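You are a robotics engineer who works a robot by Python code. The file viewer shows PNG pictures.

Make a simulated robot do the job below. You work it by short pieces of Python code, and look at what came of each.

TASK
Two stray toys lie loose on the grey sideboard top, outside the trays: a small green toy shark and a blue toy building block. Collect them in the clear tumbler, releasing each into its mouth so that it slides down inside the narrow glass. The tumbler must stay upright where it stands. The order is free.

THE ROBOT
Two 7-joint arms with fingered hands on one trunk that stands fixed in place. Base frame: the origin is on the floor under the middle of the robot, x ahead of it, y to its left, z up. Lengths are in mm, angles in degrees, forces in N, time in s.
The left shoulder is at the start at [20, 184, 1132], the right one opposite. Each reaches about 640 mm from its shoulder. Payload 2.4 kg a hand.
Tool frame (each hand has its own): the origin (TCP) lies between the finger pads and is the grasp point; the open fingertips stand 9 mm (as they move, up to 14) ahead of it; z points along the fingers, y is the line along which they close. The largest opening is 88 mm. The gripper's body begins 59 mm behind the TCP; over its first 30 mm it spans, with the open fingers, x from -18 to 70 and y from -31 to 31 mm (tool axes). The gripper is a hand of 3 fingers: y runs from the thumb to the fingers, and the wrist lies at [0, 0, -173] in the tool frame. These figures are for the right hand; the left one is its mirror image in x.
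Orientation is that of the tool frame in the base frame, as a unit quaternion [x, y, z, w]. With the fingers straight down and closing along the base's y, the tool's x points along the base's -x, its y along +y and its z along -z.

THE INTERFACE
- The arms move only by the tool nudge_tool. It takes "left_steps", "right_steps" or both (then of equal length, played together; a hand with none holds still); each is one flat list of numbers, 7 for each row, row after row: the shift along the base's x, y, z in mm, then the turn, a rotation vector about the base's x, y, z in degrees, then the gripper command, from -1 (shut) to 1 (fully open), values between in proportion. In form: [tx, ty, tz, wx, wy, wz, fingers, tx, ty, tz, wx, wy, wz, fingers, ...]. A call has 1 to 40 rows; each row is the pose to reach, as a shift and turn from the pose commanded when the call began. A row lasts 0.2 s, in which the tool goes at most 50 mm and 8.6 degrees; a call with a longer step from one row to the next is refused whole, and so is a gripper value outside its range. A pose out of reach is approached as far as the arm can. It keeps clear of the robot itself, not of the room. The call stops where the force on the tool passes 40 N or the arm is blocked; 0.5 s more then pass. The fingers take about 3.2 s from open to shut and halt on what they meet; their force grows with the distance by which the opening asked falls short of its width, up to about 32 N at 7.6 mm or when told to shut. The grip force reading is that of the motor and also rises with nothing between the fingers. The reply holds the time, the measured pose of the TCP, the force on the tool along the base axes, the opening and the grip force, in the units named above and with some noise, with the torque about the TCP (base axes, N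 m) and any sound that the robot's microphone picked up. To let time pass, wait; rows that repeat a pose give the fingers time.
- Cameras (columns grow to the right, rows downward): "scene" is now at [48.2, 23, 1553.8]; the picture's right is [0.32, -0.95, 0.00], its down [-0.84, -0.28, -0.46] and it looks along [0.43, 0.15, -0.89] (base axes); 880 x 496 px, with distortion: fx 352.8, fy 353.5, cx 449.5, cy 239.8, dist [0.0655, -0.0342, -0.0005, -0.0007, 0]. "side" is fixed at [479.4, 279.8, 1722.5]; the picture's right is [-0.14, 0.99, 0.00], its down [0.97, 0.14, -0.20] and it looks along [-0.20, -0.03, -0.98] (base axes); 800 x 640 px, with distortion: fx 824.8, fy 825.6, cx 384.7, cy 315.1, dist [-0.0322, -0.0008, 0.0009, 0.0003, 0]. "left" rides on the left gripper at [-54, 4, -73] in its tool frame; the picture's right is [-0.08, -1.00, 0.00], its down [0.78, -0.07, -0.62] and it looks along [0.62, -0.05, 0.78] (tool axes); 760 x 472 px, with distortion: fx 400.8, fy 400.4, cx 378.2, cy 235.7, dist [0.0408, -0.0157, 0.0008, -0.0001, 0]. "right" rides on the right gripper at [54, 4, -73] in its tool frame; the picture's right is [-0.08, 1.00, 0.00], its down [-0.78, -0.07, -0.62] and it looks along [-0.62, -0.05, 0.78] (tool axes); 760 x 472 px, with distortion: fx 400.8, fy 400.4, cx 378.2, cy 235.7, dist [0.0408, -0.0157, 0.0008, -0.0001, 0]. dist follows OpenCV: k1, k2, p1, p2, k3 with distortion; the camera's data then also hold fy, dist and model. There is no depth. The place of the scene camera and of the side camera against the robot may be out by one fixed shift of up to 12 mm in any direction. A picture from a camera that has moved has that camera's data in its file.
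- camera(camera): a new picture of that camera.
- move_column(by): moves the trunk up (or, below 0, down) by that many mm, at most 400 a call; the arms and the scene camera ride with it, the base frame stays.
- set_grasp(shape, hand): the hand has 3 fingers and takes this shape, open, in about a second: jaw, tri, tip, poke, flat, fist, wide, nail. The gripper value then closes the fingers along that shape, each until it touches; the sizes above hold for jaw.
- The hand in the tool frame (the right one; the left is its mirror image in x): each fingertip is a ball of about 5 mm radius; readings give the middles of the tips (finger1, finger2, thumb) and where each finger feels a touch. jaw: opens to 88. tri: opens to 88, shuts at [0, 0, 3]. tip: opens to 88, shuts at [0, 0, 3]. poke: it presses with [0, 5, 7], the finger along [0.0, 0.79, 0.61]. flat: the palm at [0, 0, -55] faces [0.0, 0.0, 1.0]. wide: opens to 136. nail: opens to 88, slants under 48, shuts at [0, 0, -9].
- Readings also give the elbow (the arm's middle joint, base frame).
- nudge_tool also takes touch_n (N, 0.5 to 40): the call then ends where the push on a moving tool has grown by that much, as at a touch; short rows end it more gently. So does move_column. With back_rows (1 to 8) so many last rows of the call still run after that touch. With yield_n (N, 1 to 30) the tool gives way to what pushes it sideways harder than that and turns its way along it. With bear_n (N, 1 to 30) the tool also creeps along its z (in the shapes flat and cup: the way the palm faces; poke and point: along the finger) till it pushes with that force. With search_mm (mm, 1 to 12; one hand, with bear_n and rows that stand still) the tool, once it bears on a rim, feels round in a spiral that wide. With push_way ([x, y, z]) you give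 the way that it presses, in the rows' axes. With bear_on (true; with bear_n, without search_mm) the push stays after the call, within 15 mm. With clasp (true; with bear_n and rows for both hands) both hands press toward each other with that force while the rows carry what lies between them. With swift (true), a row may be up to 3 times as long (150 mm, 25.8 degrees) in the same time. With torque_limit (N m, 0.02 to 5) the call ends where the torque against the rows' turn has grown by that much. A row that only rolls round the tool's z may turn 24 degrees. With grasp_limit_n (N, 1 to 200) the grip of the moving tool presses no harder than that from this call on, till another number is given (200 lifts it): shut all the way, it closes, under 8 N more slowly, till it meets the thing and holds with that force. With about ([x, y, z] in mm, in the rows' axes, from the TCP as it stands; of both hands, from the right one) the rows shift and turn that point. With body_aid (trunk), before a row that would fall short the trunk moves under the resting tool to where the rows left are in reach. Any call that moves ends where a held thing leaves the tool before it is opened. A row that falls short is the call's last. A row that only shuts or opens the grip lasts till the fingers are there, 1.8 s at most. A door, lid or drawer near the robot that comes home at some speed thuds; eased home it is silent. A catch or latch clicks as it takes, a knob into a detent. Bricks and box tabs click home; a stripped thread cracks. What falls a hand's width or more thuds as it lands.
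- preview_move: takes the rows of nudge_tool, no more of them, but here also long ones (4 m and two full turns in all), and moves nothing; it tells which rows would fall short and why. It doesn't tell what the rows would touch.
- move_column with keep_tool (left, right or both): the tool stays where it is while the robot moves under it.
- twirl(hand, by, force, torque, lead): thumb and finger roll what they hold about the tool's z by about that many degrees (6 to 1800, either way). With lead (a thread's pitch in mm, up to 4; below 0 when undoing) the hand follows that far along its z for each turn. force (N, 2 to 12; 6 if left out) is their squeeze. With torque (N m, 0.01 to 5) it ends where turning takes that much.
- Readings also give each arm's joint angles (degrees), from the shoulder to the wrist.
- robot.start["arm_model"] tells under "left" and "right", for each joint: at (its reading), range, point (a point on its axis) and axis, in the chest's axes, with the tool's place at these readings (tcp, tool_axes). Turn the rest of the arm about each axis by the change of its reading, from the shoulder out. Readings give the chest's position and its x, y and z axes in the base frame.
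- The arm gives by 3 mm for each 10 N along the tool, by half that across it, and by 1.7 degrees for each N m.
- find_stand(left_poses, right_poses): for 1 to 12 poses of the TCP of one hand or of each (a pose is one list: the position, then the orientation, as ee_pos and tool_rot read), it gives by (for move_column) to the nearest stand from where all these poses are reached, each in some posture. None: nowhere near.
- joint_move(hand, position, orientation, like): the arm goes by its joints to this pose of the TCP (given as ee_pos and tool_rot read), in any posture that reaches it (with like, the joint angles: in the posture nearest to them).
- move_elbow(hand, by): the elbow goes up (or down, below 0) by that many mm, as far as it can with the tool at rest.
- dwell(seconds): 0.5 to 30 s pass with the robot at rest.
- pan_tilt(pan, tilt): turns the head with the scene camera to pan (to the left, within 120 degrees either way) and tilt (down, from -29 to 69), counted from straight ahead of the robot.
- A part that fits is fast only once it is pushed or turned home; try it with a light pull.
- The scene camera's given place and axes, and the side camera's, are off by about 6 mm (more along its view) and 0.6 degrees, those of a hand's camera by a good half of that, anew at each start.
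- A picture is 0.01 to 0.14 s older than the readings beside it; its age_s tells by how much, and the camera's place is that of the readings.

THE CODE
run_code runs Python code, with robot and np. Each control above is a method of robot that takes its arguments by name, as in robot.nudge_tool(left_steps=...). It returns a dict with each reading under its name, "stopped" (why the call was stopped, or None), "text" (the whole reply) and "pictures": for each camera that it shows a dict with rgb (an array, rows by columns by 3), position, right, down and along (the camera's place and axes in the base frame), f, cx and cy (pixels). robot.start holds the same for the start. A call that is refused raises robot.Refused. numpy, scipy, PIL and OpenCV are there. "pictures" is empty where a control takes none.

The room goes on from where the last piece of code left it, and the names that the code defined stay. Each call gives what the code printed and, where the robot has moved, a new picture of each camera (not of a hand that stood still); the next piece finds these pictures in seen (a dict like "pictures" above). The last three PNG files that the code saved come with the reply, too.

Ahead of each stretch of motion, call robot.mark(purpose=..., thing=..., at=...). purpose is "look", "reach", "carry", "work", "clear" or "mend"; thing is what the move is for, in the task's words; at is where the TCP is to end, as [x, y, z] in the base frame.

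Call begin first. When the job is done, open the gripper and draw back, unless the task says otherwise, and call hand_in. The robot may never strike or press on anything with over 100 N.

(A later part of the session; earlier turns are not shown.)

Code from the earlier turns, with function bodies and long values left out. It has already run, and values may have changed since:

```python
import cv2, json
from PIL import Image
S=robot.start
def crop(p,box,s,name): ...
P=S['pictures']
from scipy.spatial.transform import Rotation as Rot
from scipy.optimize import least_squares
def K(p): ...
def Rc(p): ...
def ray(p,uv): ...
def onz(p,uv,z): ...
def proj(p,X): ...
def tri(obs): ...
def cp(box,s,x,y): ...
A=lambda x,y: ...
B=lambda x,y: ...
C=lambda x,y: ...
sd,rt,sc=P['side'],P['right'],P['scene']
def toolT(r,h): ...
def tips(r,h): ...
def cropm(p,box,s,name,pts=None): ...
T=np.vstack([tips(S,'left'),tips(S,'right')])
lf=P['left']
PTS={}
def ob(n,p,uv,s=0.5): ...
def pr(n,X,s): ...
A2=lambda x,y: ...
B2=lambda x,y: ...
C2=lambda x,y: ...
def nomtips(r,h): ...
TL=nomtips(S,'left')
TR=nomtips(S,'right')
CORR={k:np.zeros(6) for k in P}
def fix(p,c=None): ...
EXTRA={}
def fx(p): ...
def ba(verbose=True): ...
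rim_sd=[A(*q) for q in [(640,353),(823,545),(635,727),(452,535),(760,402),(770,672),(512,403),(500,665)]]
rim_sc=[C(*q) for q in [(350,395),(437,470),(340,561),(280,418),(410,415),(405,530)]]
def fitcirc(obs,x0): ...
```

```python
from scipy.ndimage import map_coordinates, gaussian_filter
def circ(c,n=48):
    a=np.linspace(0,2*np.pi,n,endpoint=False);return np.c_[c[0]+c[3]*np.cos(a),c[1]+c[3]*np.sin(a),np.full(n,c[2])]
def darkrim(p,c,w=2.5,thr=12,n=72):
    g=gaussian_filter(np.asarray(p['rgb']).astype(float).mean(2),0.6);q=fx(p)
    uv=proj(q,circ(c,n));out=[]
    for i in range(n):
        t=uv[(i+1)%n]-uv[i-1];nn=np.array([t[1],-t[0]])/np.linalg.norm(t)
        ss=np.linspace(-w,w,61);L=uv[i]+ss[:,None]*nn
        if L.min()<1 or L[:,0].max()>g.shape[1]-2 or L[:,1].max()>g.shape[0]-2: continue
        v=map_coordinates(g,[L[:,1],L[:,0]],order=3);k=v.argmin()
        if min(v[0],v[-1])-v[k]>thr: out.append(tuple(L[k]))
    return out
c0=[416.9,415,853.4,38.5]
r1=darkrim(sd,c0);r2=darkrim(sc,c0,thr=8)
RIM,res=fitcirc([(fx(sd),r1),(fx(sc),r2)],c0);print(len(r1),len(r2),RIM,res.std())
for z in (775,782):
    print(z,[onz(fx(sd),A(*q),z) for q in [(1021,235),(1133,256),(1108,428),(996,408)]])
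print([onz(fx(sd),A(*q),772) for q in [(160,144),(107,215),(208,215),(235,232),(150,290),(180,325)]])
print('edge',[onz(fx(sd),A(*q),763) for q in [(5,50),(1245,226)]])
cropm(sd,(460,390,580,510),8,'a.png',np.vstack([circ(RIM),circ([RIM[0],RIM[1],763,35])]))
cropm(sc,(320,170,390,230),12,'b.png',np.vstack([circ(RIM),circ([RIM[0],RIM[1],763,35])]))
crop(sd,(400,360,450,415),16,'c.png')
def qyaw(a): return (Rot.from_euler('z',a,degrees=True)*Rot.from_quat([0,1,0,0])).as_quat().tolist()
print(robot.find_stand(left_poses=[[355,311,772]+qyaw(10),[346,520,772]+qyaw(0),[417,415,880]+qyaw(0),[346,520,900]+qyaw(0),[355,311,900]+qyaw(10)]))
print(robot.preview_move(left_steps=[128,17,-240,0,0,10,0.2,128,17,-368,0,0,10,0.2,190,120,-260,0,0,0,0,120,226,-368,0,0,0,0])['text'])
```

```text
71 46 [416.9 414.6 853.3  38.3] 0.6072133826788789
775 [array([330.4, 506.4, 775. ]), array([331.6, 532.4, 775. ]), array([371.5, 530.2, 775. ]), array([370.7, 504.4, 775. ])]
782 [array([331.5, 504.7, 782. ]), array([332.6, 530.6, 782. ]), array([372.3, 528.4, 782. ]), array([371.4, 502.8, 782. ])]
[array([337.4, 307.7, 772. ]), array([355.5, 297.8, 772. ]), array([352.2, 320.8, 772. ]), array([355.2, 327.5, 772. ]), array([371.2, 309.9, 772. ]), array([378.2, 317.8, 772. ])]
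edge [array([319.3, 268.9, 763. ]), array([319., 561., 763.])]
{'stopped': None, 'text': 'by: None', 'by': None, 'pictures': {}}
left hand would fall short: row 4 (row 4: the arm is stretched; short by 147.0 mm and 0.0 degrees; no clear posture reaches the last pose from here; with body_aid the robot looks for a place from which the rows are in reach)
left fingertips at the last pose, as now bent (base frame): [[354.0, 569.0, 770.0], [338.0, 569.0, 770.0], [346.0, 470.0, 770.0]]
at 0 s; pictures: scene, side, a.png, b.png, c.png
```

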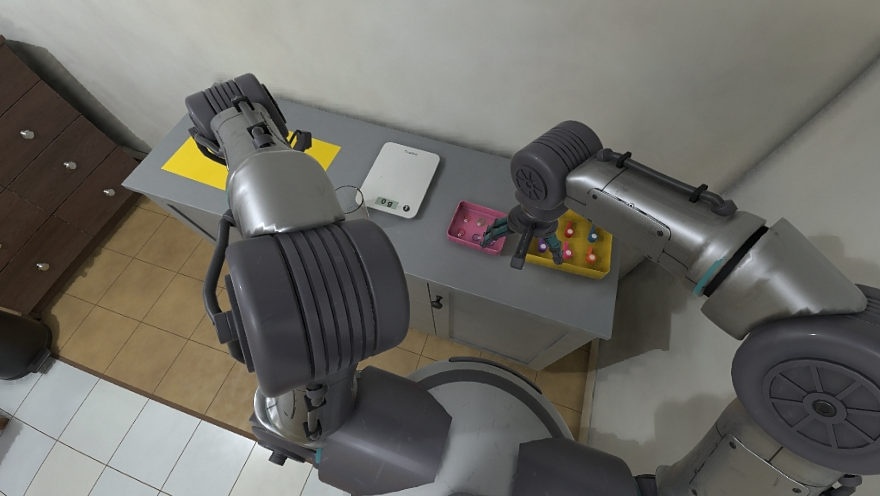

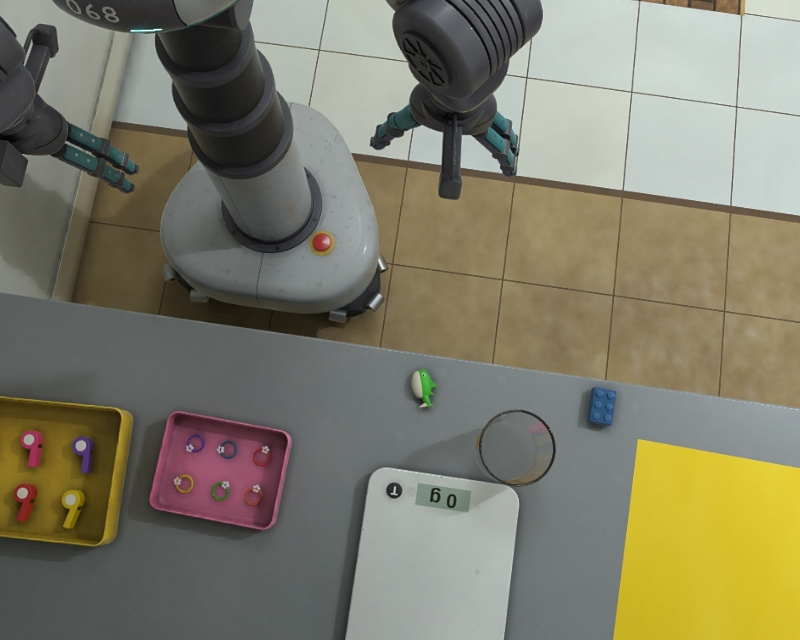

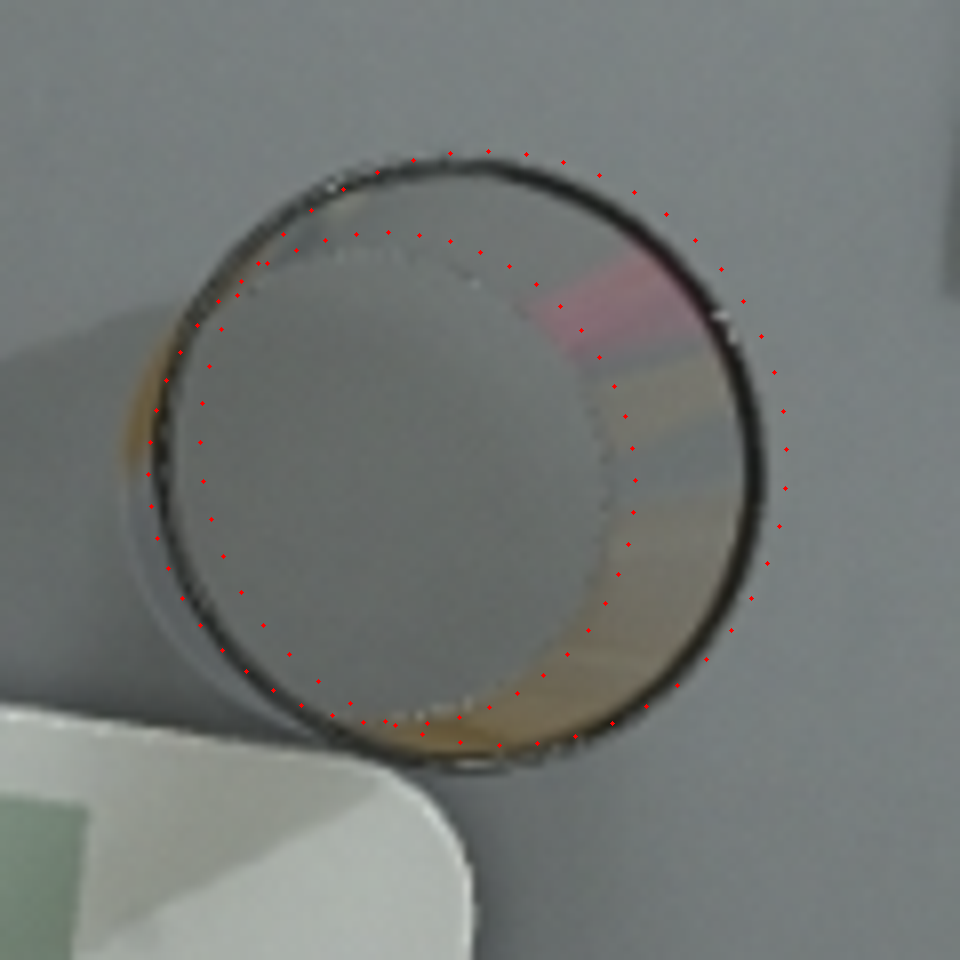

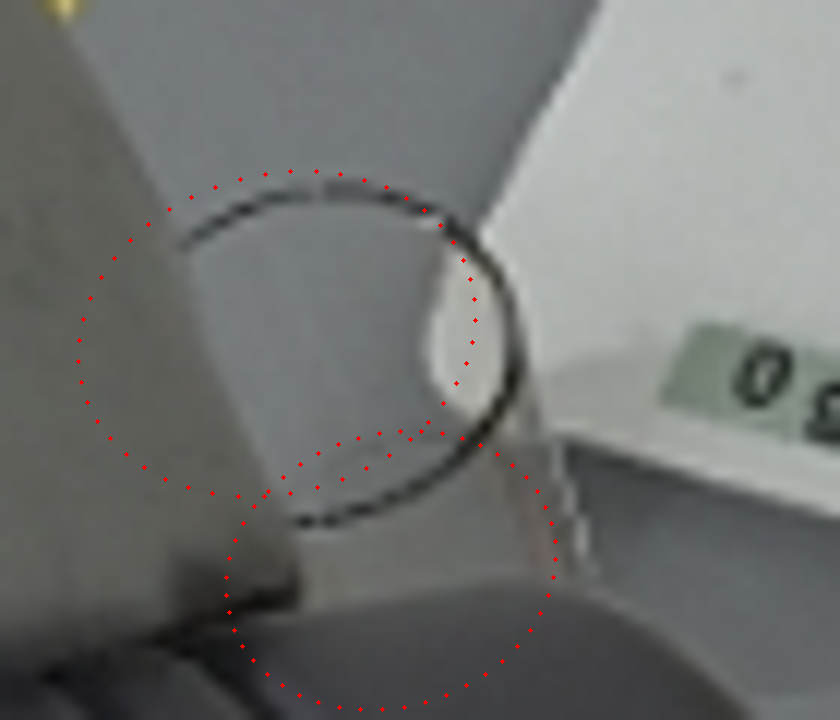

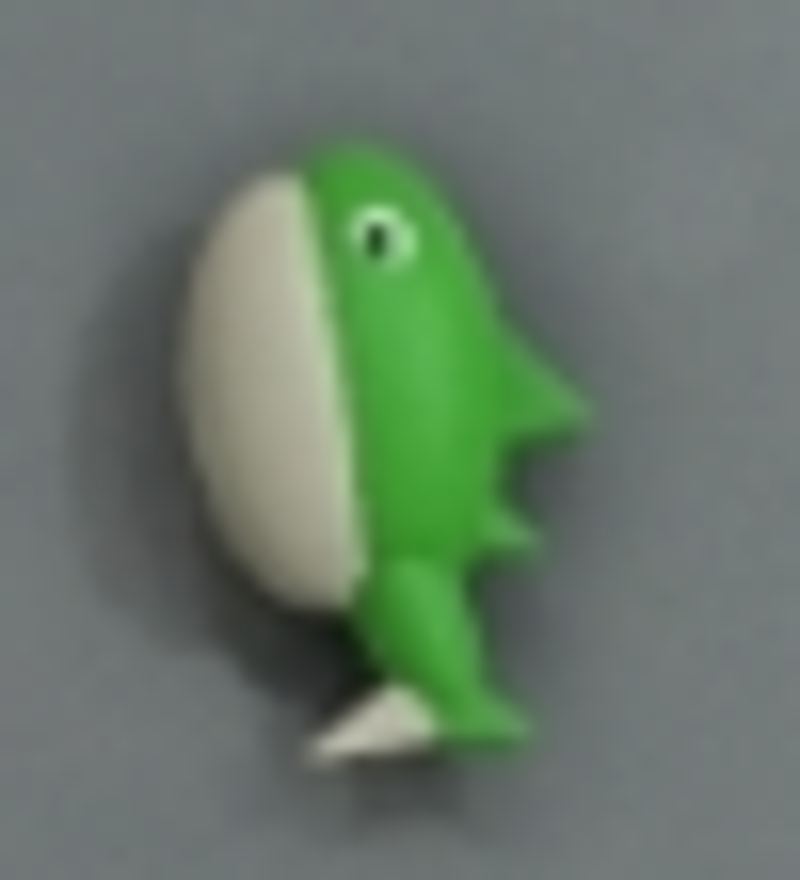

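```python
R0=Rot.from_quat([0,1,0,0])
def ori(yaw,lean,roll=0): return Rot.from_euler('z',yaw,degrees=True)*Rot.from_euler('y',-lean,degrees=True)*Rot.from_euler('x',roll,degrees=True)*R0
print(np.round(ori(0,20).as_matrix(),2).tolist())
for lean in (10,15,20,25):
    ps=[[355,311,772]+ori(8,5).as_quat().tolist(),[352,517,772]+ori(-3,lean).as_quat().tolist(),[352,517,890]+ori(-3,lean).as_quat().tolist(),[417,415,890]+ori(10,lean).as_quat().tolist(),[420,415,835]+ori(10,lean).as_quat().tolist()]
    print(lean,robot.find_stand(left_poses=ps)['by'],[robot.find_stand(left_poses=[p])['by'] for p in ps])
    for zs in (1030,1000):
        print('   ',zs,[round(float(np.linalg.norm(np.array(p[:3])-173*Rot.from_quat(p[3:]).as_matrix()[:,2]-[20,184,zs]))) for p in ps])
```

```text
[[-0.94, 0.0, 0.34], [0.0, 1.0, 0.0], [-0.34, 0.0, -0.94]]
10 None [-100.0, None, None, -100.0, -100.0]
    1030 [354, 459, 452, 432, 435]
    1000 [348, 454, 455, 435, 434]
15 None [-100.0, None, None, -100.0, -100.0]
    1030 [354, 451, 442, 418, 421]
    1000 [348, 446, 445, 421, 420]
20 None [-100.0, -200.0, -100.0, -100.0, -100.0]
    1030 [354, 443, 434, 405, 408]
    1000 [348, 438, 436, 408, 407]
25 -100.0 [-100.0, -200.0, -100.0, -100.0, -100.0]
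    1030 [354, 437, 425, 392, 396]
    1000 [348, 431, 427, 394, 394]
at 0 s; pictures: scene, side
```

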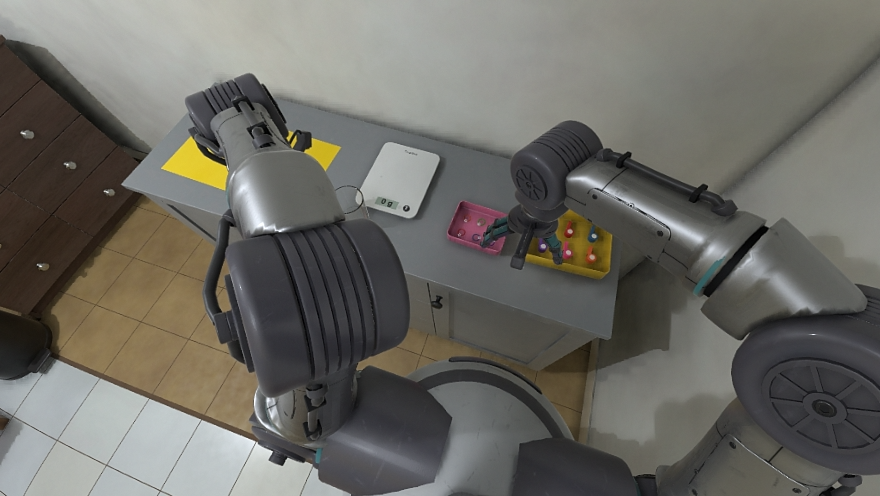

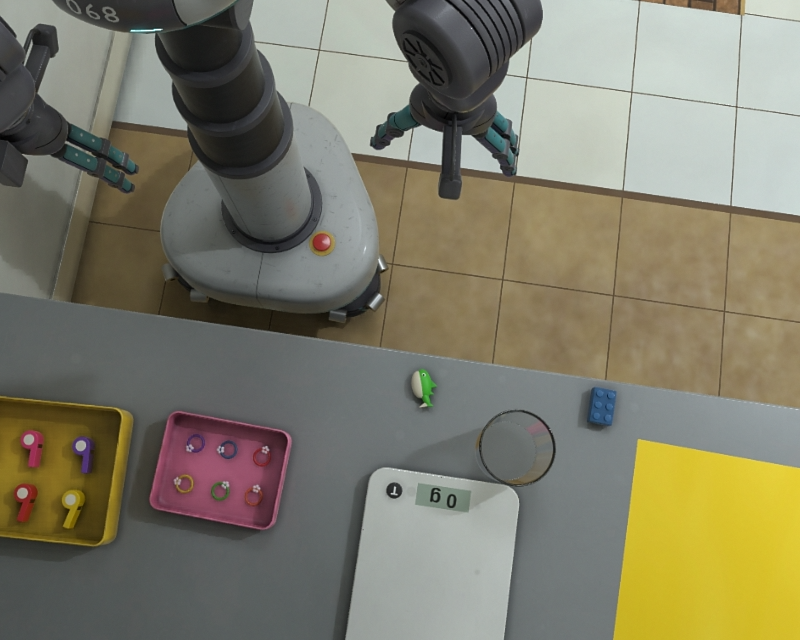

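```python
from scipy.special import comb
def gw(w): return float(np.clip(w/44.-1,-1,1))
def path(p0,Ra,ctrl,Rb,n,g0,g1=None):
    g1=g0 if g1 is None else g1
    Pc=np.array([p0]+list(ctrl),float);m=len(Pc)-1
    tt=np.linspace(0,1,400);Bz=sum(comb(m,i)*((1-tt)**(m-i)*tt**i)[:,None]*Pc[i] for i in range(m+1))
    L=np.r_[0,np.cumsum(np.linalg.norm(np.diff(Bz,axis=0),axis=1))]
    rv=np.degrees((Rb*Ra.inv()).as_rotvec());rows=[]
    for k in range(1,n+1):
        u=k/n;s=u*u*(3-2*u)
        p=[np.interp(s*L[-1],L,Bz[:,j]) for j in range(3)]
        rows.append(list(np.array(p)-Pc[0])+list(rv*s)+[g0+(g1-g0)*u])
    return np.array(rows)
def show(r):
    print('\n'.join(l for l in r['text'].split('\n') if not l.startswith('right')))
def cur(r): return np.array(r['left_ee_pos'],float),Rot.from_quat(r['left_tool_rot'])
robot.mark(purpose='reach',thing='small green toy shark',at=[355,311,825])
r=robot.move_column(by=-150);show(r)
p,Ra=cur(r)
rows=path(p,Ra,[[350,310,930],[355,311,825]],ori(8,0),10,0.8,gw(50))
pv=robot.preview_move(left_steps=rows.ravel().tolist());print(pv['text'])
if 'short' not in pv['text'] or 'no row' in pv['text'].lower():
    r=robot.nudge_tool(left_steps=rows.ravel().tolist());show(r)
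```

```text
time_s: 2.2
left_ee_pos: [227.6, 293.9, 990.5]
left_tool_rot: [0.0, 1.0, 0.0, 0.0]
left_wrist_force: [0.5, -0.3, -0.3]
left_moment: [-0.01, 0.0, 0.01]
left_grip_width: 88.2
left_gripper_force: 0.1
left_shape: jaw
left_fingertips: [[-7.9, 48.9, 3.1], [8.3, 48.9, 2.1], [0.3, -50.7, 3.2]]
left_joint angles: [167.9, -18.9, -47.2, 113.6, 22.7, -73.2, 36.9]
left_elbow: [86.4, 125.7, 1208.7]
trunk travel left (down, up): [-195.0, 635.0]
chest position: [0.1, 1.2, 982.0]
chest axes: [[1.0, 0.0, -0.0002], [0.0, 1.0, -0.0001], [0.0002, 0.0001, 1.0]]
head pan, tilt: [18.7, 62.7]
every row is in reach
left fingertips at the last pose, as now bent (base frame): [[354.0, 360.0, 822.0], [338.0, 358.0, 822.0], [360.0, 261.0, 822.0]]
time_s: 4.7
left_ee_pos: [352.8, 309.7, 826.0]
left_tool_rot: [-0.072, 0.997, 0.0, -0.002]
left_wrist_force: [-0.2, 0.1, 0.6]
left_moment: [0.02, 0.01, 0.0]
left_grip_width: 48.8
left_gripper_force: 0.0
left_shape: jaw
left_fingertips: [[-8.7, 30.1, 3.3], [7.5, 30.3, 3.2], [-0.2, -30.9, 3.1]]
left_joint angles: [130.2, -4.0, -35.5, 92.6, 37.9, -51.5, 50.0]
left_elbow: [217.9, 184.4, 1121.5]
left joints allow a turn about the tool's z of: [290.0, -140.0]
trunk travel left (down, up): [-195.0, 635.0]
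chest position: [-0.1, 0.7, 983.5]
chest axes: [[1.0, 0.0, -0.0002], [0.0, 1.0, 0.0], [0.0002, 0.0, 1.0]]
head pan, tilt: [18.7, 62.7]
at 5 s; pictures: scene, right, left, side
```

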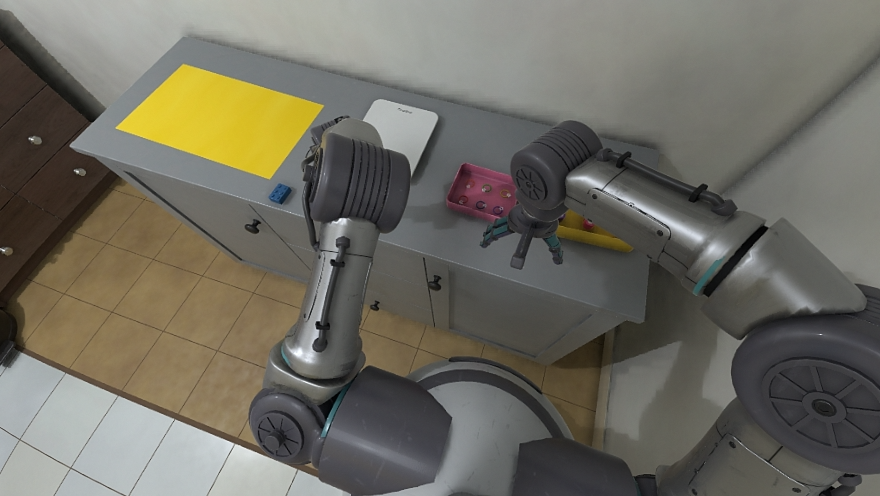

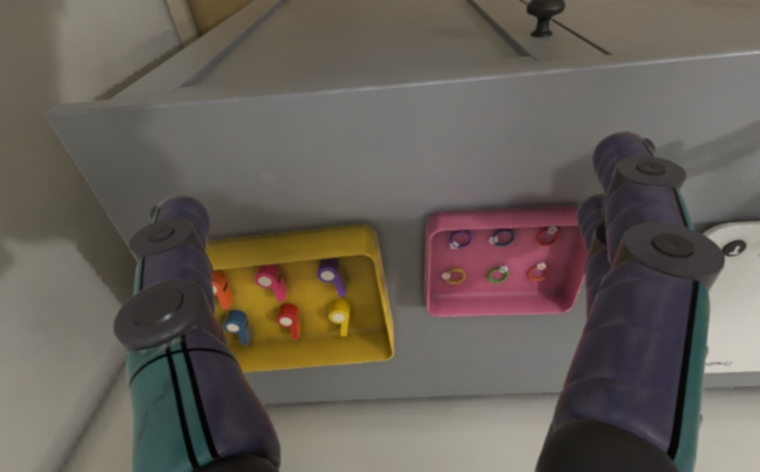

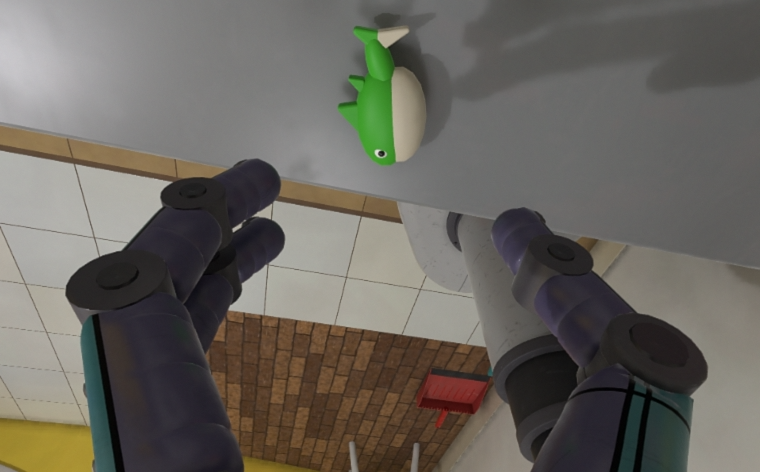

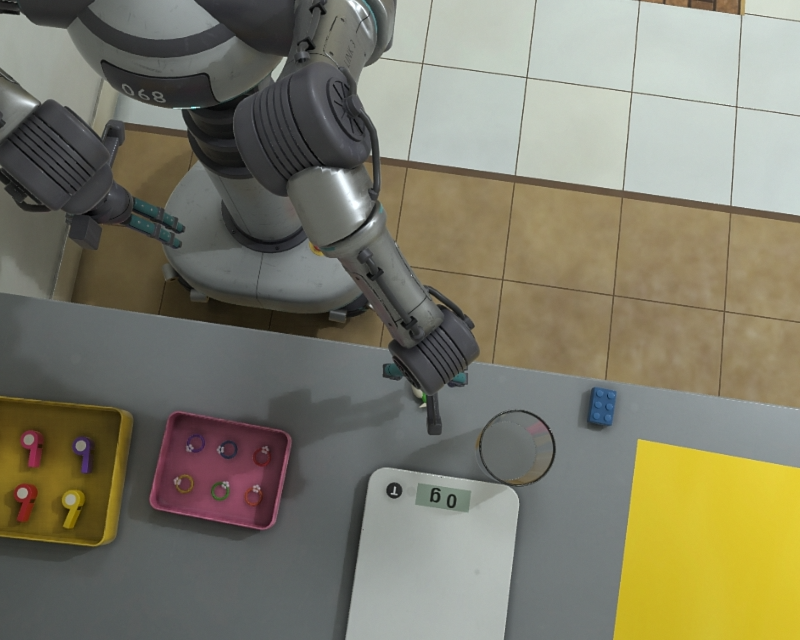

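```python
def grab():
    d={k:dict(v) for k,v in seen.items()}
    for k in d: d[k]['name']=k
    return d
V1=grab();r1_=r
print(V1['left']['position'],V1['scene']['position'])
crop(V1['left'],(300,0,480,180),6,'a.png')
crop(V1['scene'],(250,160,310,215),16,'b.png')
crop(V1['right'],(200,200,600,380),4,'c.png')
```

```text
[405.1 321.6 897.1] [  48.3   23.  1404. ]
at 5 s; pictures: a.png, b.png, c.png
```

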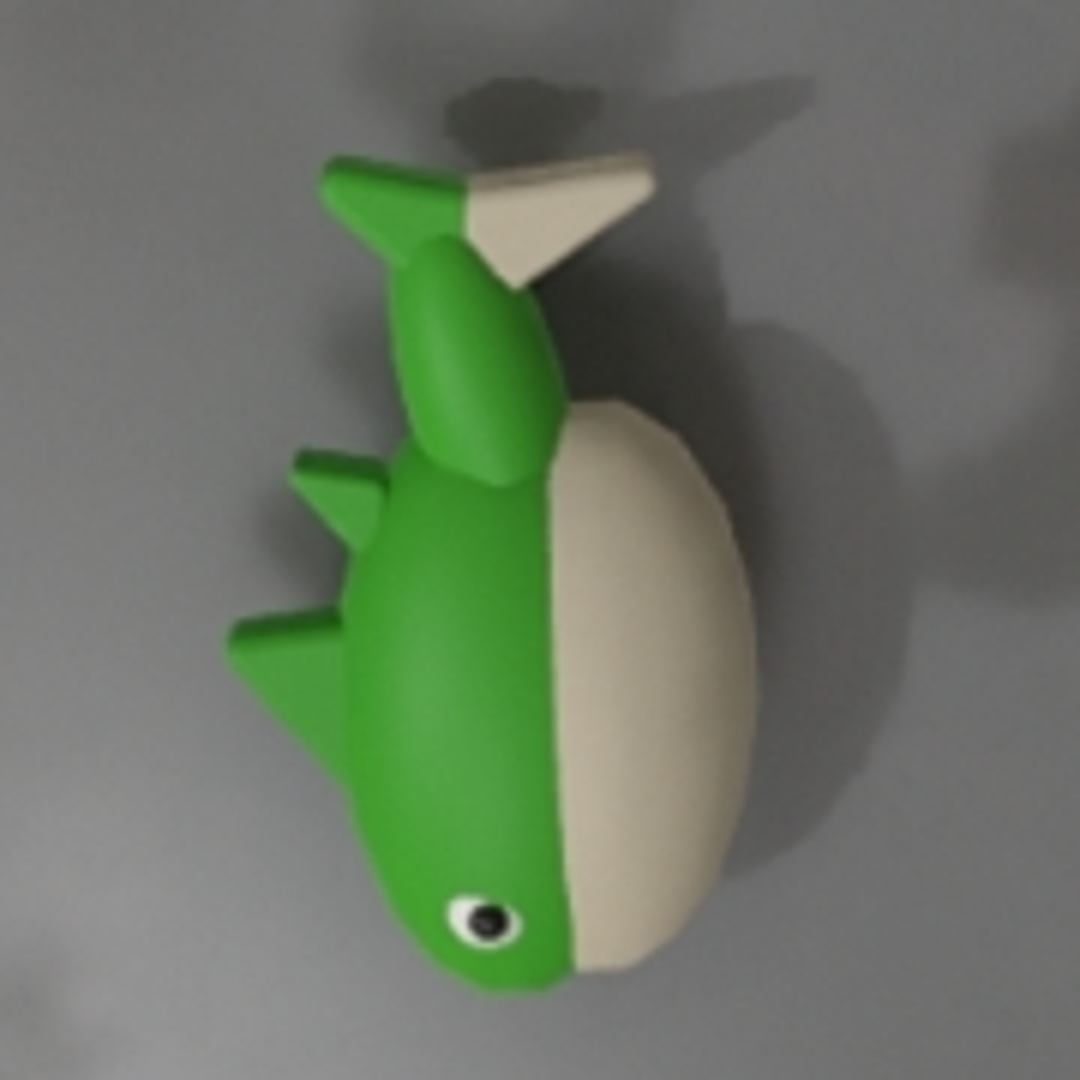

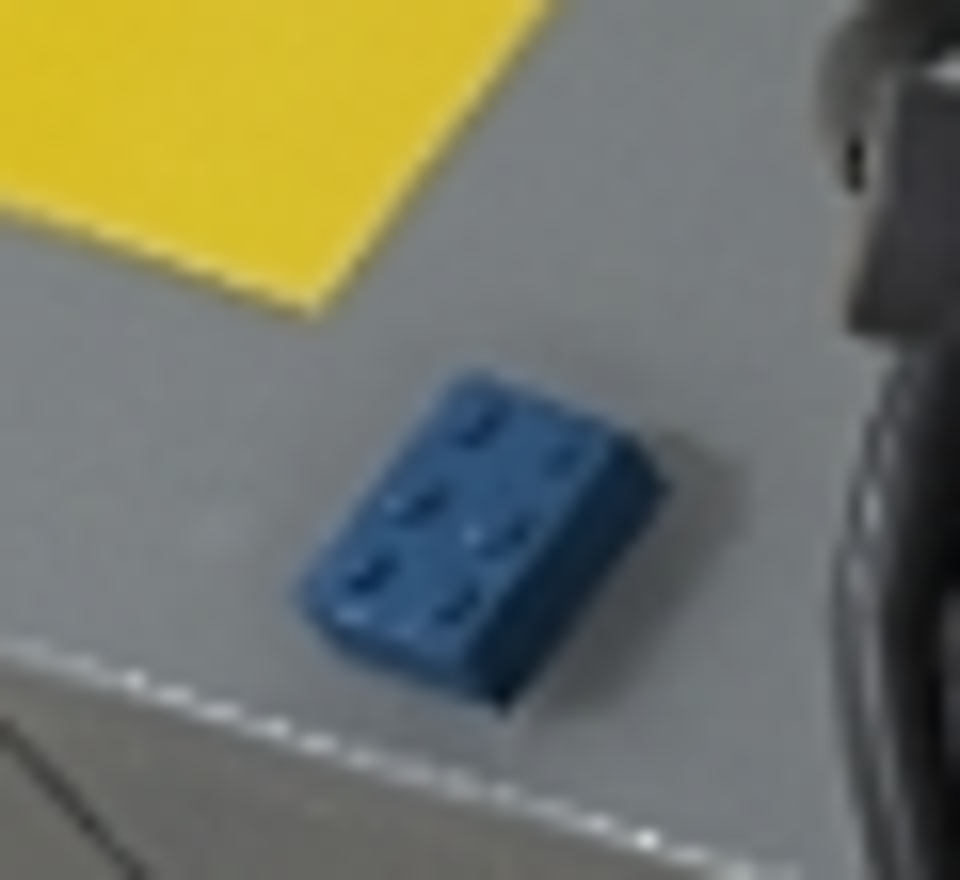

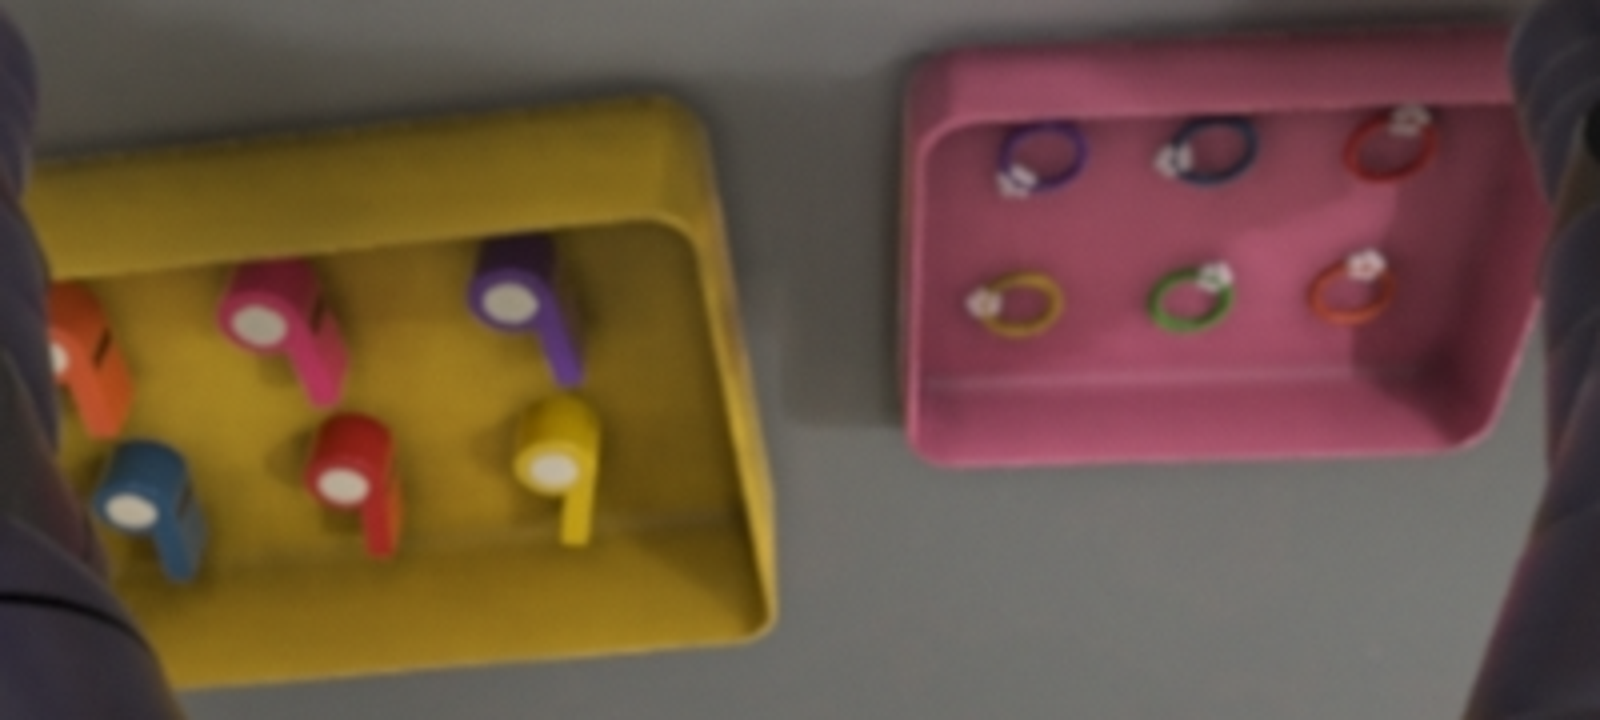

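```python
l1,s1,q1=V1['left'],V1['scene'],V1['right']
cs=[robot.camera(camera='left') for _ in range(6)]
print(cs[0].keys())
print([c['pictures']['left']['position'] for c in cs])
l1['position']=np.mean([c['pictures']['left']['position'] for c in cs]+[l1['position']],0)
L1=lambda x,y:cp((300,0),6,x,y)
for n,a in [('eye',(487,921)),('fin',(226,641)),('tail',(657,172)),('tail2',(319,176))]: ob(n,l1,L1(*a),1)
for n,a in [('wp',(258,326)),('wv',(510,302)),('wr',(343,486)),('wy',(553,469)),('wb',(131,511)),('rv',(1017,181)),('rb',(1174,161)),('ry',(984,302)),('rg',(1214,277)),('ro',(1366,265))]: ob(n,q1,cp((200,200),4,*a))
S1=lambda x,y:cp((250,160),16,x,y)
ob('paper',sd,A(1238,494));ob('paper',s1,S1(318,320))
for n,a,b in [('b1',(1021,235),(465,657)),('b2',(1133,256),(294,600)),('b3',(1108,428),(468,366)),('b4',(996,408),(622,422))]: ob(n,sd,A(*a));ob(n,s1,S1(*b))
ba(False)
for n in ['eye','fin','tail','tail2','paper','b1','b2','b3','b4','rv','d1']: print(n,PTS[n]['X'])
for z in (758,761,764,767): print(z,[onz(fx(l1),q,z)[:2] for q in [(40,132),(340,190),(700,258)]],[onz(fx(sd),A(*q),z)[:2] for q in [(5,50),(1245,226)]],[onz(fx(q1),q,z)[:2] for q in [(300,92),(700,58)]])
zf=PTS['fin']['X'][2]
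print([onz(fx(l1),L1(*q),zf)[:2] for q in [(520,994),(758,680),(343,680),(600,400),(290,465),(350,790),(553,650)]])
RIM,res=fitcirc([(fx(sd),darkrim(sd,RIM)),(fx(sc),darkrim(sc,RIM,thr=8))],c0);print(RIM)
```

```text
dict_keys(['stopped', 'text', 'taken', 'pictures'])
[array([405.1, 321.6, 897.1]), array([405.1, 321.6, 897.1]), array([405.1, 321.6, 897.1]), array([405.1, 321.6, 897.1]), array([405.1, 321.6, 897.1]), array([405.1, 321.6, 897.1])]
scene [-8.6, -4.16, -2.38, -0.2, 0.05, 0.38]
right [-1.37, 0.74, 0.69, 0.1, -0.31, 0.11]
left [-3.36, -1.25, 0.65, 0.04, -0.07, -0.14]
side [4.63, 0.07, 3.72, 0.07, 0.05, -0.06]
cost 15.885129349248217
eye [344.3 310.5 772.5]
fin [354.6 327.8 767.9]
tail [381.9 311.  767.7]
tail2 [378.1 326.8 767.9]
paper [380.4 566.7 757.7]
b1 [330.3 507.1 773.9]
b2 [331.3 533.3 773.2]
b3 [371.5 530.9 774. ]
b4 [370.4 505.3 774.6]
rv [465.8  57.3 765. ]
d1 [466.9 380.6 776.9]
758 [array([316.7, 429.6]), array([317.4, 321. ]), array([318.7, 157.1])] [array([318.9, 269. ]), array([318.1, 563. ])] [array([317.6, -56.5]), array([320.1, 218.6])]
761 [array([318.6, 427.3]), array([319.3, 321.1]), array([320.6, 160.7])] [array([319.4, 269.1]), array([318.6, 562.1])] [array([316.7, -55.9]), array([319.2, 216.4])]
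764 [array([320.5, 425.1]), array([321.2, 321.2]), array([322.4, 164.4])] [array([319.9, 269.1]), array([319.1, 561.2])] [array([315.7, -55.2]), array([318.2, 214.3])]
767 [array([322.5, 422.8]), array([323.1, 321.3]), array([324.3, 168. ])] [array([320.3, 269.2]), array([319.6, 560.4])] [array([314.8, -54.5]), array([317.2, 212.1])]
[array([337.7, 307. ]), array([359.3, 298.9]), array([354.1, 320.9]), array([371.3, 311.1]), array([364.6, 325.8]), array([348. , 319.3]), array([358.3, 310.2])]
[417.1 415.6 850.1  38.5]
at 5 s; pictures: none, as the robot has not moved
```

```python
import re
def cmdpos(r):
    t=robot.preview_move(left_steps=[0,0,0,0,0,0,gw(r['left_grip_width'])])['text']
    tp=np.array(json.loads(re.search(r'left fingertips.*?: (\[\[.*?\]\])',t).group(1)))
    R=Rot.from_quat(r['left_tool_rot']).as_matrix()
    return (tp-np.array(r['left_fingertips'])@R.T).mean(0)
p=cmdpos(r);print(p,r['left_ee_pos'])
Rcmd=ori(8,0)
tgt=np.array([355.5,311.3,769.3])
robot.mark(purpose='reach',thing='small green toy shark',at=tgt.tolist())
d=tgt-p;n=12
rows=np.array([[d[0]*min(1,2*k/n),d[1]*min(1,2*k/n),d[2]*k/n,0,0,0,gw(50)] for k in range(1,n+1)])
r=robot.nudge_tool(left_steps=rows.ravel().tolist(),touch_n=3);show(r)
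```

```text
[352.6 310.5 825.2] [352.8, 309.7, 826.0]
time_s: 7.6
left_ee_pos: [356.8, 311.8, 769.6]
left_tool_rot: [-0.072, 0.997, 0.0, -0.002]
left_wrist_force: [-0.3, 0.0, 0.4]
left_moment: [0.02, -0.01, 0.02]
left_grip_width: 49.3
left_gripper_force: 0.0
left_shape: jaw
left_fingertips: [[-8.7, 30.1, 3.3], [7.5, 30.3, 3.2], [-0.2, -30.9, 3.1]]
left_joint angles: [121.7, -0.5, -31.6, 90.3, 40.6, -43.6, 48.8]
left_elbow: [234.9, 197.1, 1090.6]
left joints allow a turn about the tool's z of: [290.0, -140.0]
trunk travel left (down, up): [-195.0, 635.0]
chest position: [-0.1, 0.8, 983.5]
chest axes: [[1.0, 0.0, -0.0002], [0.0, 1.0, -0.0001], [0.0002, 0.0001, 1.0]]
head pan, tilt: [18.7, 62.7]
at 8 s; pictures: scene, left, side
```

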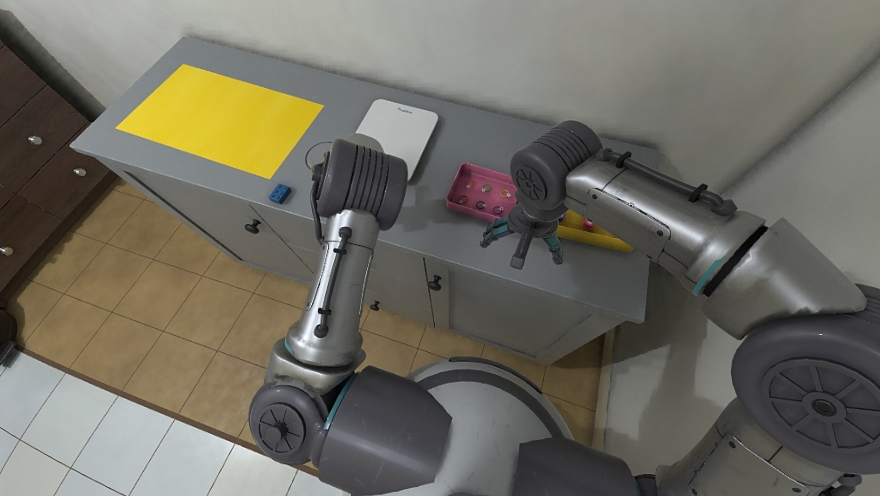

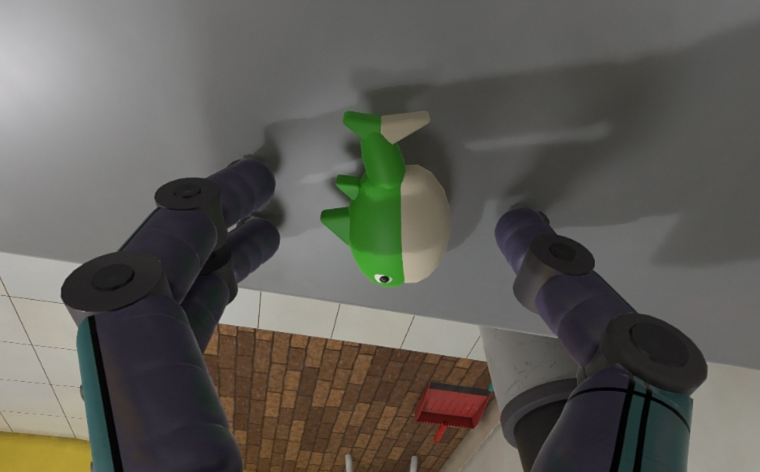

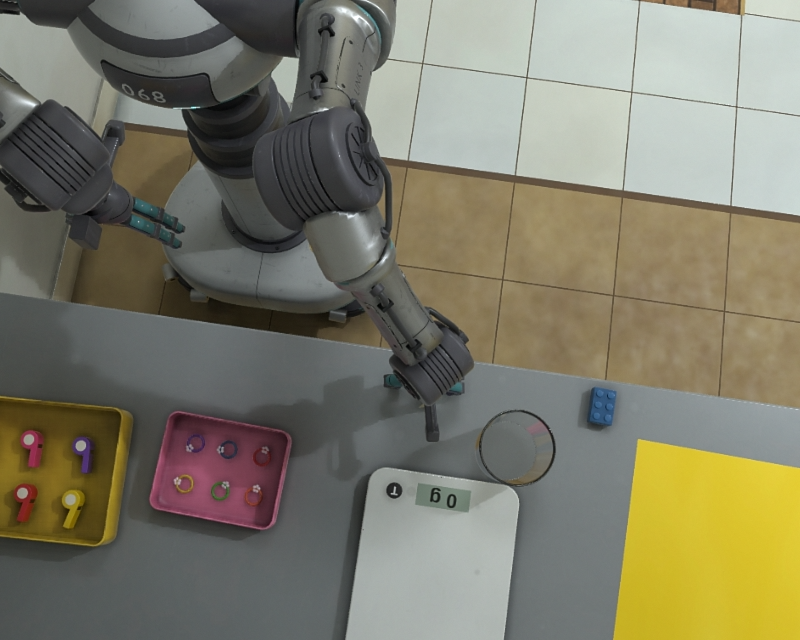

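```python
V2=grab();l2=V2['left']
for n,a in [('eye',(384,279)),('fin',(320.5,215)),('tail',(429,116)),('tail2',(343.5,117))]: ob(n,l2,a,1.2)
ba(False)
t,R=toolT(r,'left')
for n in ['eye','fin','tail','tail2','paper','b1']: print(n,PTS[n]['X'],(PTS[n]['X']-t)@R)
print(tips(r,'left'))
cropm(fx(l2),(200,80,580,320),4,'a.png',np.vstack([tips(r,'left')]+[PTS[n]['X'] for n in ['eye','fin','tail','tail2']]))
```

```text
scene [-8.37, -4.23, -2.31, -0.2, 0.01, 0.4]
right [-1.28, 0.8, 0.55, 0.11, -0.28, 0.14]
left [-3.21, -1.33, 0.81, -0.01, -0.09, -0.17]
side [4.31, 0.43, 4.0, 0.11, 0.08, -0.07]
cost 19.115341278638777
eye [344.1 310.6 773.7] [12.7  0.6 -4. ]
fin [354.4 327.8 768.4] [ 0.1 16.1  1.2]
tail [381.5 311.2 768.4] [-24.4  -4.2   1.1]
tail2 [377.8 326.7 768.7] [-22.9  11.7   0.8]
paper [380.1 566.5 758.6] [-59.7 248.7  10.9]
b1 [330.  507.  774.7] [ -1.5 197.   -5. ]
[[361.1 342.8 766.3]
 [345.  340.7 766.4]
 [361.4 281.2 766.5]]
at 8 s; pictures: a.png
```

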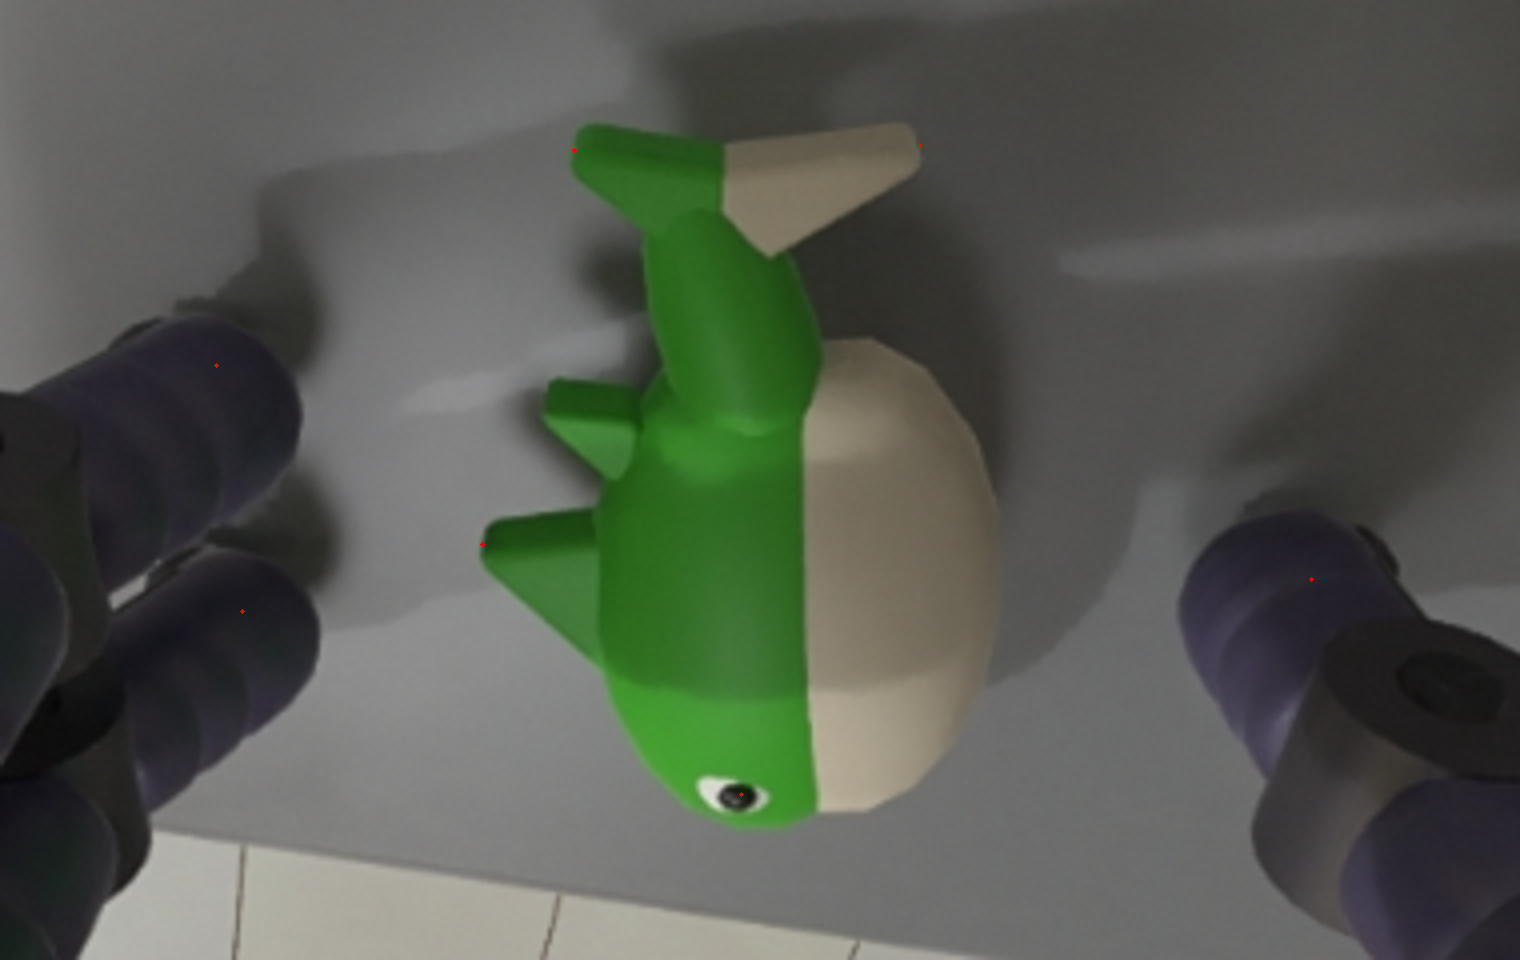

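```python
robot.mark(purpose='reach',thing='small green toy shark',at=tgt.tolist())
r=robot.nudge_tool(left_steps=[0,0,0,0,0,0,-1],grasp_limit_n=8);show(r)
```

```text
time_s: 9.6
left_ee_pos: [356.9, 311.7, 769.6]
left_tool_rot: [-0.072, 0.997, 0.0, -0.002]
left_wrist_force: [-0.5, 1.4, 0.4]
left_mean force: [-0.01, 0.01, 0.4]
left_moment: [-0.03, 0.01, 0.05]
left_grip_width: 21.1
left_gripper_force: 8.1
left_shape: jaw
left_fingertips: [[-7.3, 17.1, 3.1], [7.9, 13.9, 3.5], [0.4, -14.1, 1.8]]
left_touch: [[-7.6, 15.2, 1.9], [6.0, 11.3, 0.5], [-1.3, -11.0, -0.2]]
left_joint angles: [121.7, -0.5, -31.6, 90.3, 40.6, -43.6, 48.8]
left_elbow: [234.9, 197.1, 1090.6]
left joints allow a turn about the tool's z of: [290.0, -140.0]
trunk travel left (down, up): [-195.0, 635.0]
chest position: [0.0, 0.8, 983.4]
chest axes: [[1.0, 0.0, -0.0003], [0.0, 1.0, -0.0001], [0.0003, 0.0001, 1.0]]
head pan, tilt: [18.7, 62.7]
at 10 s; pictures: scene, left, side
```

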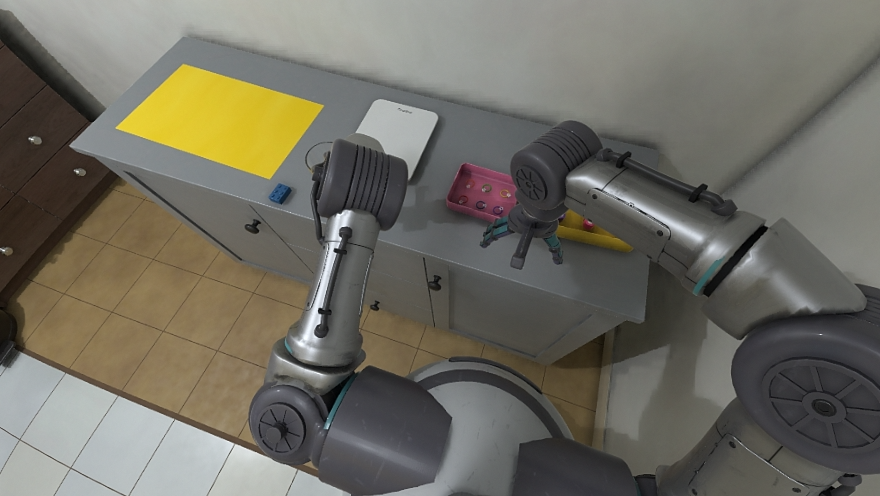

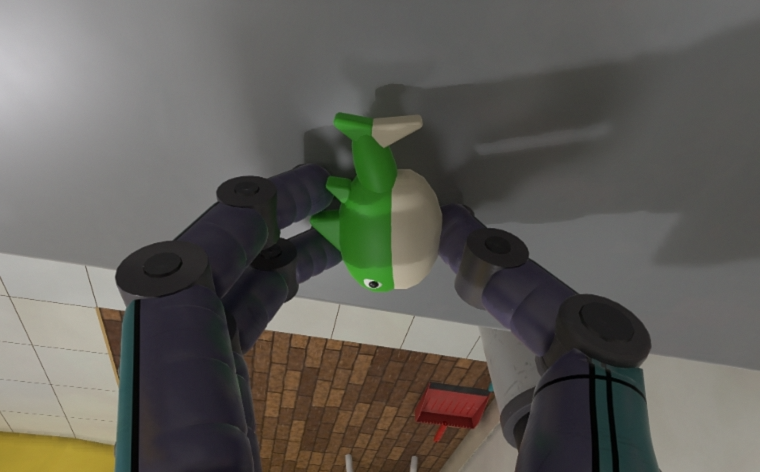

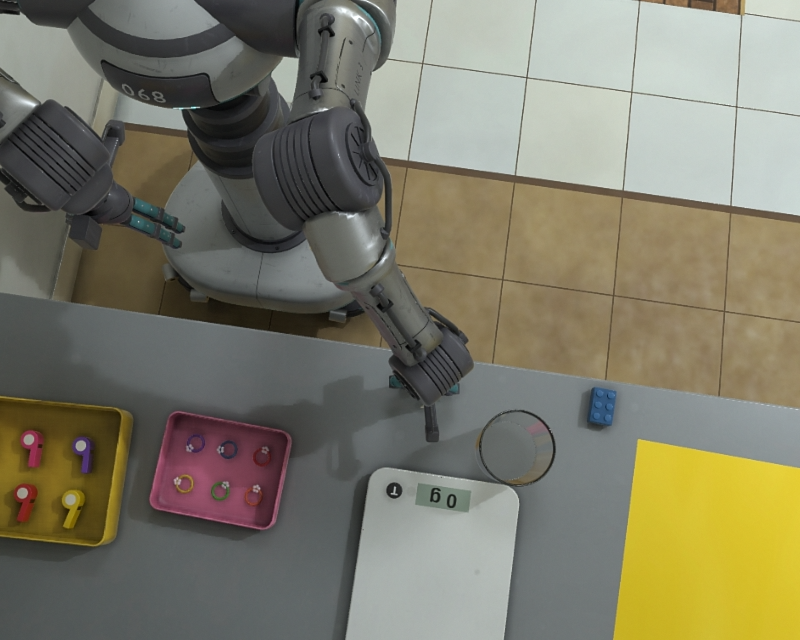

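```python
V3=grab();t,R=toolT(r,'left')
def ontoolx(p,uv,x,t,R):
    o,d=ray(fx(p),uv);o=(o-t)@R;d=d@R;return o+d*(x-o[0])/d[0]
print('shut',[ontoolx(V3['left'],uv,x,t,R) for uv,x in [((603,325),-8),((650,340),-8),((497,246),-7),((528,250),-7),((162,264),-15),((117,275),-15),((246,189),-14),((217,193),-14)]])
print('49',[ontoolx(l2,uv,x,t,R) for uv,x in [((655,348),-8),((706,372),-8),((562,255),-7),((594,262),-7),((113,277),-15),((62,292),-15),((184,192),-14),((155,198),-14)]])
p=cmdpos(r);Rb=ori(8,15);tgt=np.array([412,414.5,880.])
rows=path(p,Rcmd,[[356,311,900],[360,320,905],[405,405,905],tgt],Rb,13,-1)
print(rows[:,:3]+p)
pv=robot.preview_move(left_steps=rows.ravel().tolist());print(pv['text'])
if 'every row is in reach' in pv['text']:
    robot.mark(purpose='carry',thing='small green toy shark',at=tgt.tolist())
    r=robot.nudge_tool(left_steps=rows.ravel().tolist());show(r);Rcmd=Rb
```

```text
shut [array([ -8. , -28.7, -32.6]), array([ -8. , -34.4, -34.7]), array([ -7. , -17.6, -14.6]), array([ -7. , -23.2, -15.1]), array([-15. ,  32.2, -32.9]), array([-15. ,  36.5, -35.2]), array([-14. ,  27.1, -12.5]), array([-14. ,  31.3, -14.4])]
49 [array([ -8. , -34.7, -35.8]), array([ -8. , -39.7, -39.2]), array([ -7. , -29.4, -15.6]), array([ -7. , -34.7, -16.9]), array([-15. ,  36.8, -35.3]), array([-15. ,  41. , -38.1]), array([-14. ,  36.5, -14.4]), array([-14. ,  40.1, -16.7])]
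[[356.1 311.8 772.9]
 [356.2 311.8 783.4]
 [356.2 311.9 799.4]
 [356.6 312.6 819.6]
 [357.7 314.6 842.8]
 [360.6 320.3 867.1]
 [367.7 333.9 887.4]
 [378.6 354.4 896.7]
 [389.6 374.9 897.7]
 [399.2 392.5 894.7]
 [406.5 405.6 889.3]
 [410.8 412.8 883.1]
 [412.  414.5 880. ]]
every row is in reach
left fingertips at the last pose, as now bent (base frame): [[418.0, 432.0, 879.0], [403.0, 427.0, 875.0], [414.0, 401.0, 878.0]]
time_s: 12.7
left_ee_pos: [412.2, 413.1, 879.5]
left_tool_rot: [-0.07, 0.989, 0.01, 0.13]
left_wrist_force: [-0.9, -0.7, 0.3]
left_moment: [-0.01, -0.02, 0.03]
left_grip_width: 20.5
left_gripper_force: 7.9
left_shape: jaw
left_fingertips: [[-7.3, 17.1, 3.1], [7.9, 13.9, 3.5], [0.0, -15.1, 1.4]]
left_touch: [[-7.1, 14.1, 1.6], [6.1, 10.9, 0.5], [-1.0, -11.4, 0.8]]
left_joint angles: [127.6, 14.4, -40.6, 63.6, 36.5, -57.2, 46.6]
left_elbow: [212.6, 258.2, 1106.2]
left joints allow a turn about the tool's z of: [260.0, -140.0]
trunk travel left (down, up): [-195.0, 635.0]
chest position: [0.0, 0.8, 984.0]
chest axes: [[1.0, 0.0, -0.0003], [0.0, 1.0, -0.0001], [0.0003, 0.0001, 1.0]]
head pan, tilt: [18.7, 62.7]
at 13 s; pictures: scene, left, side
```

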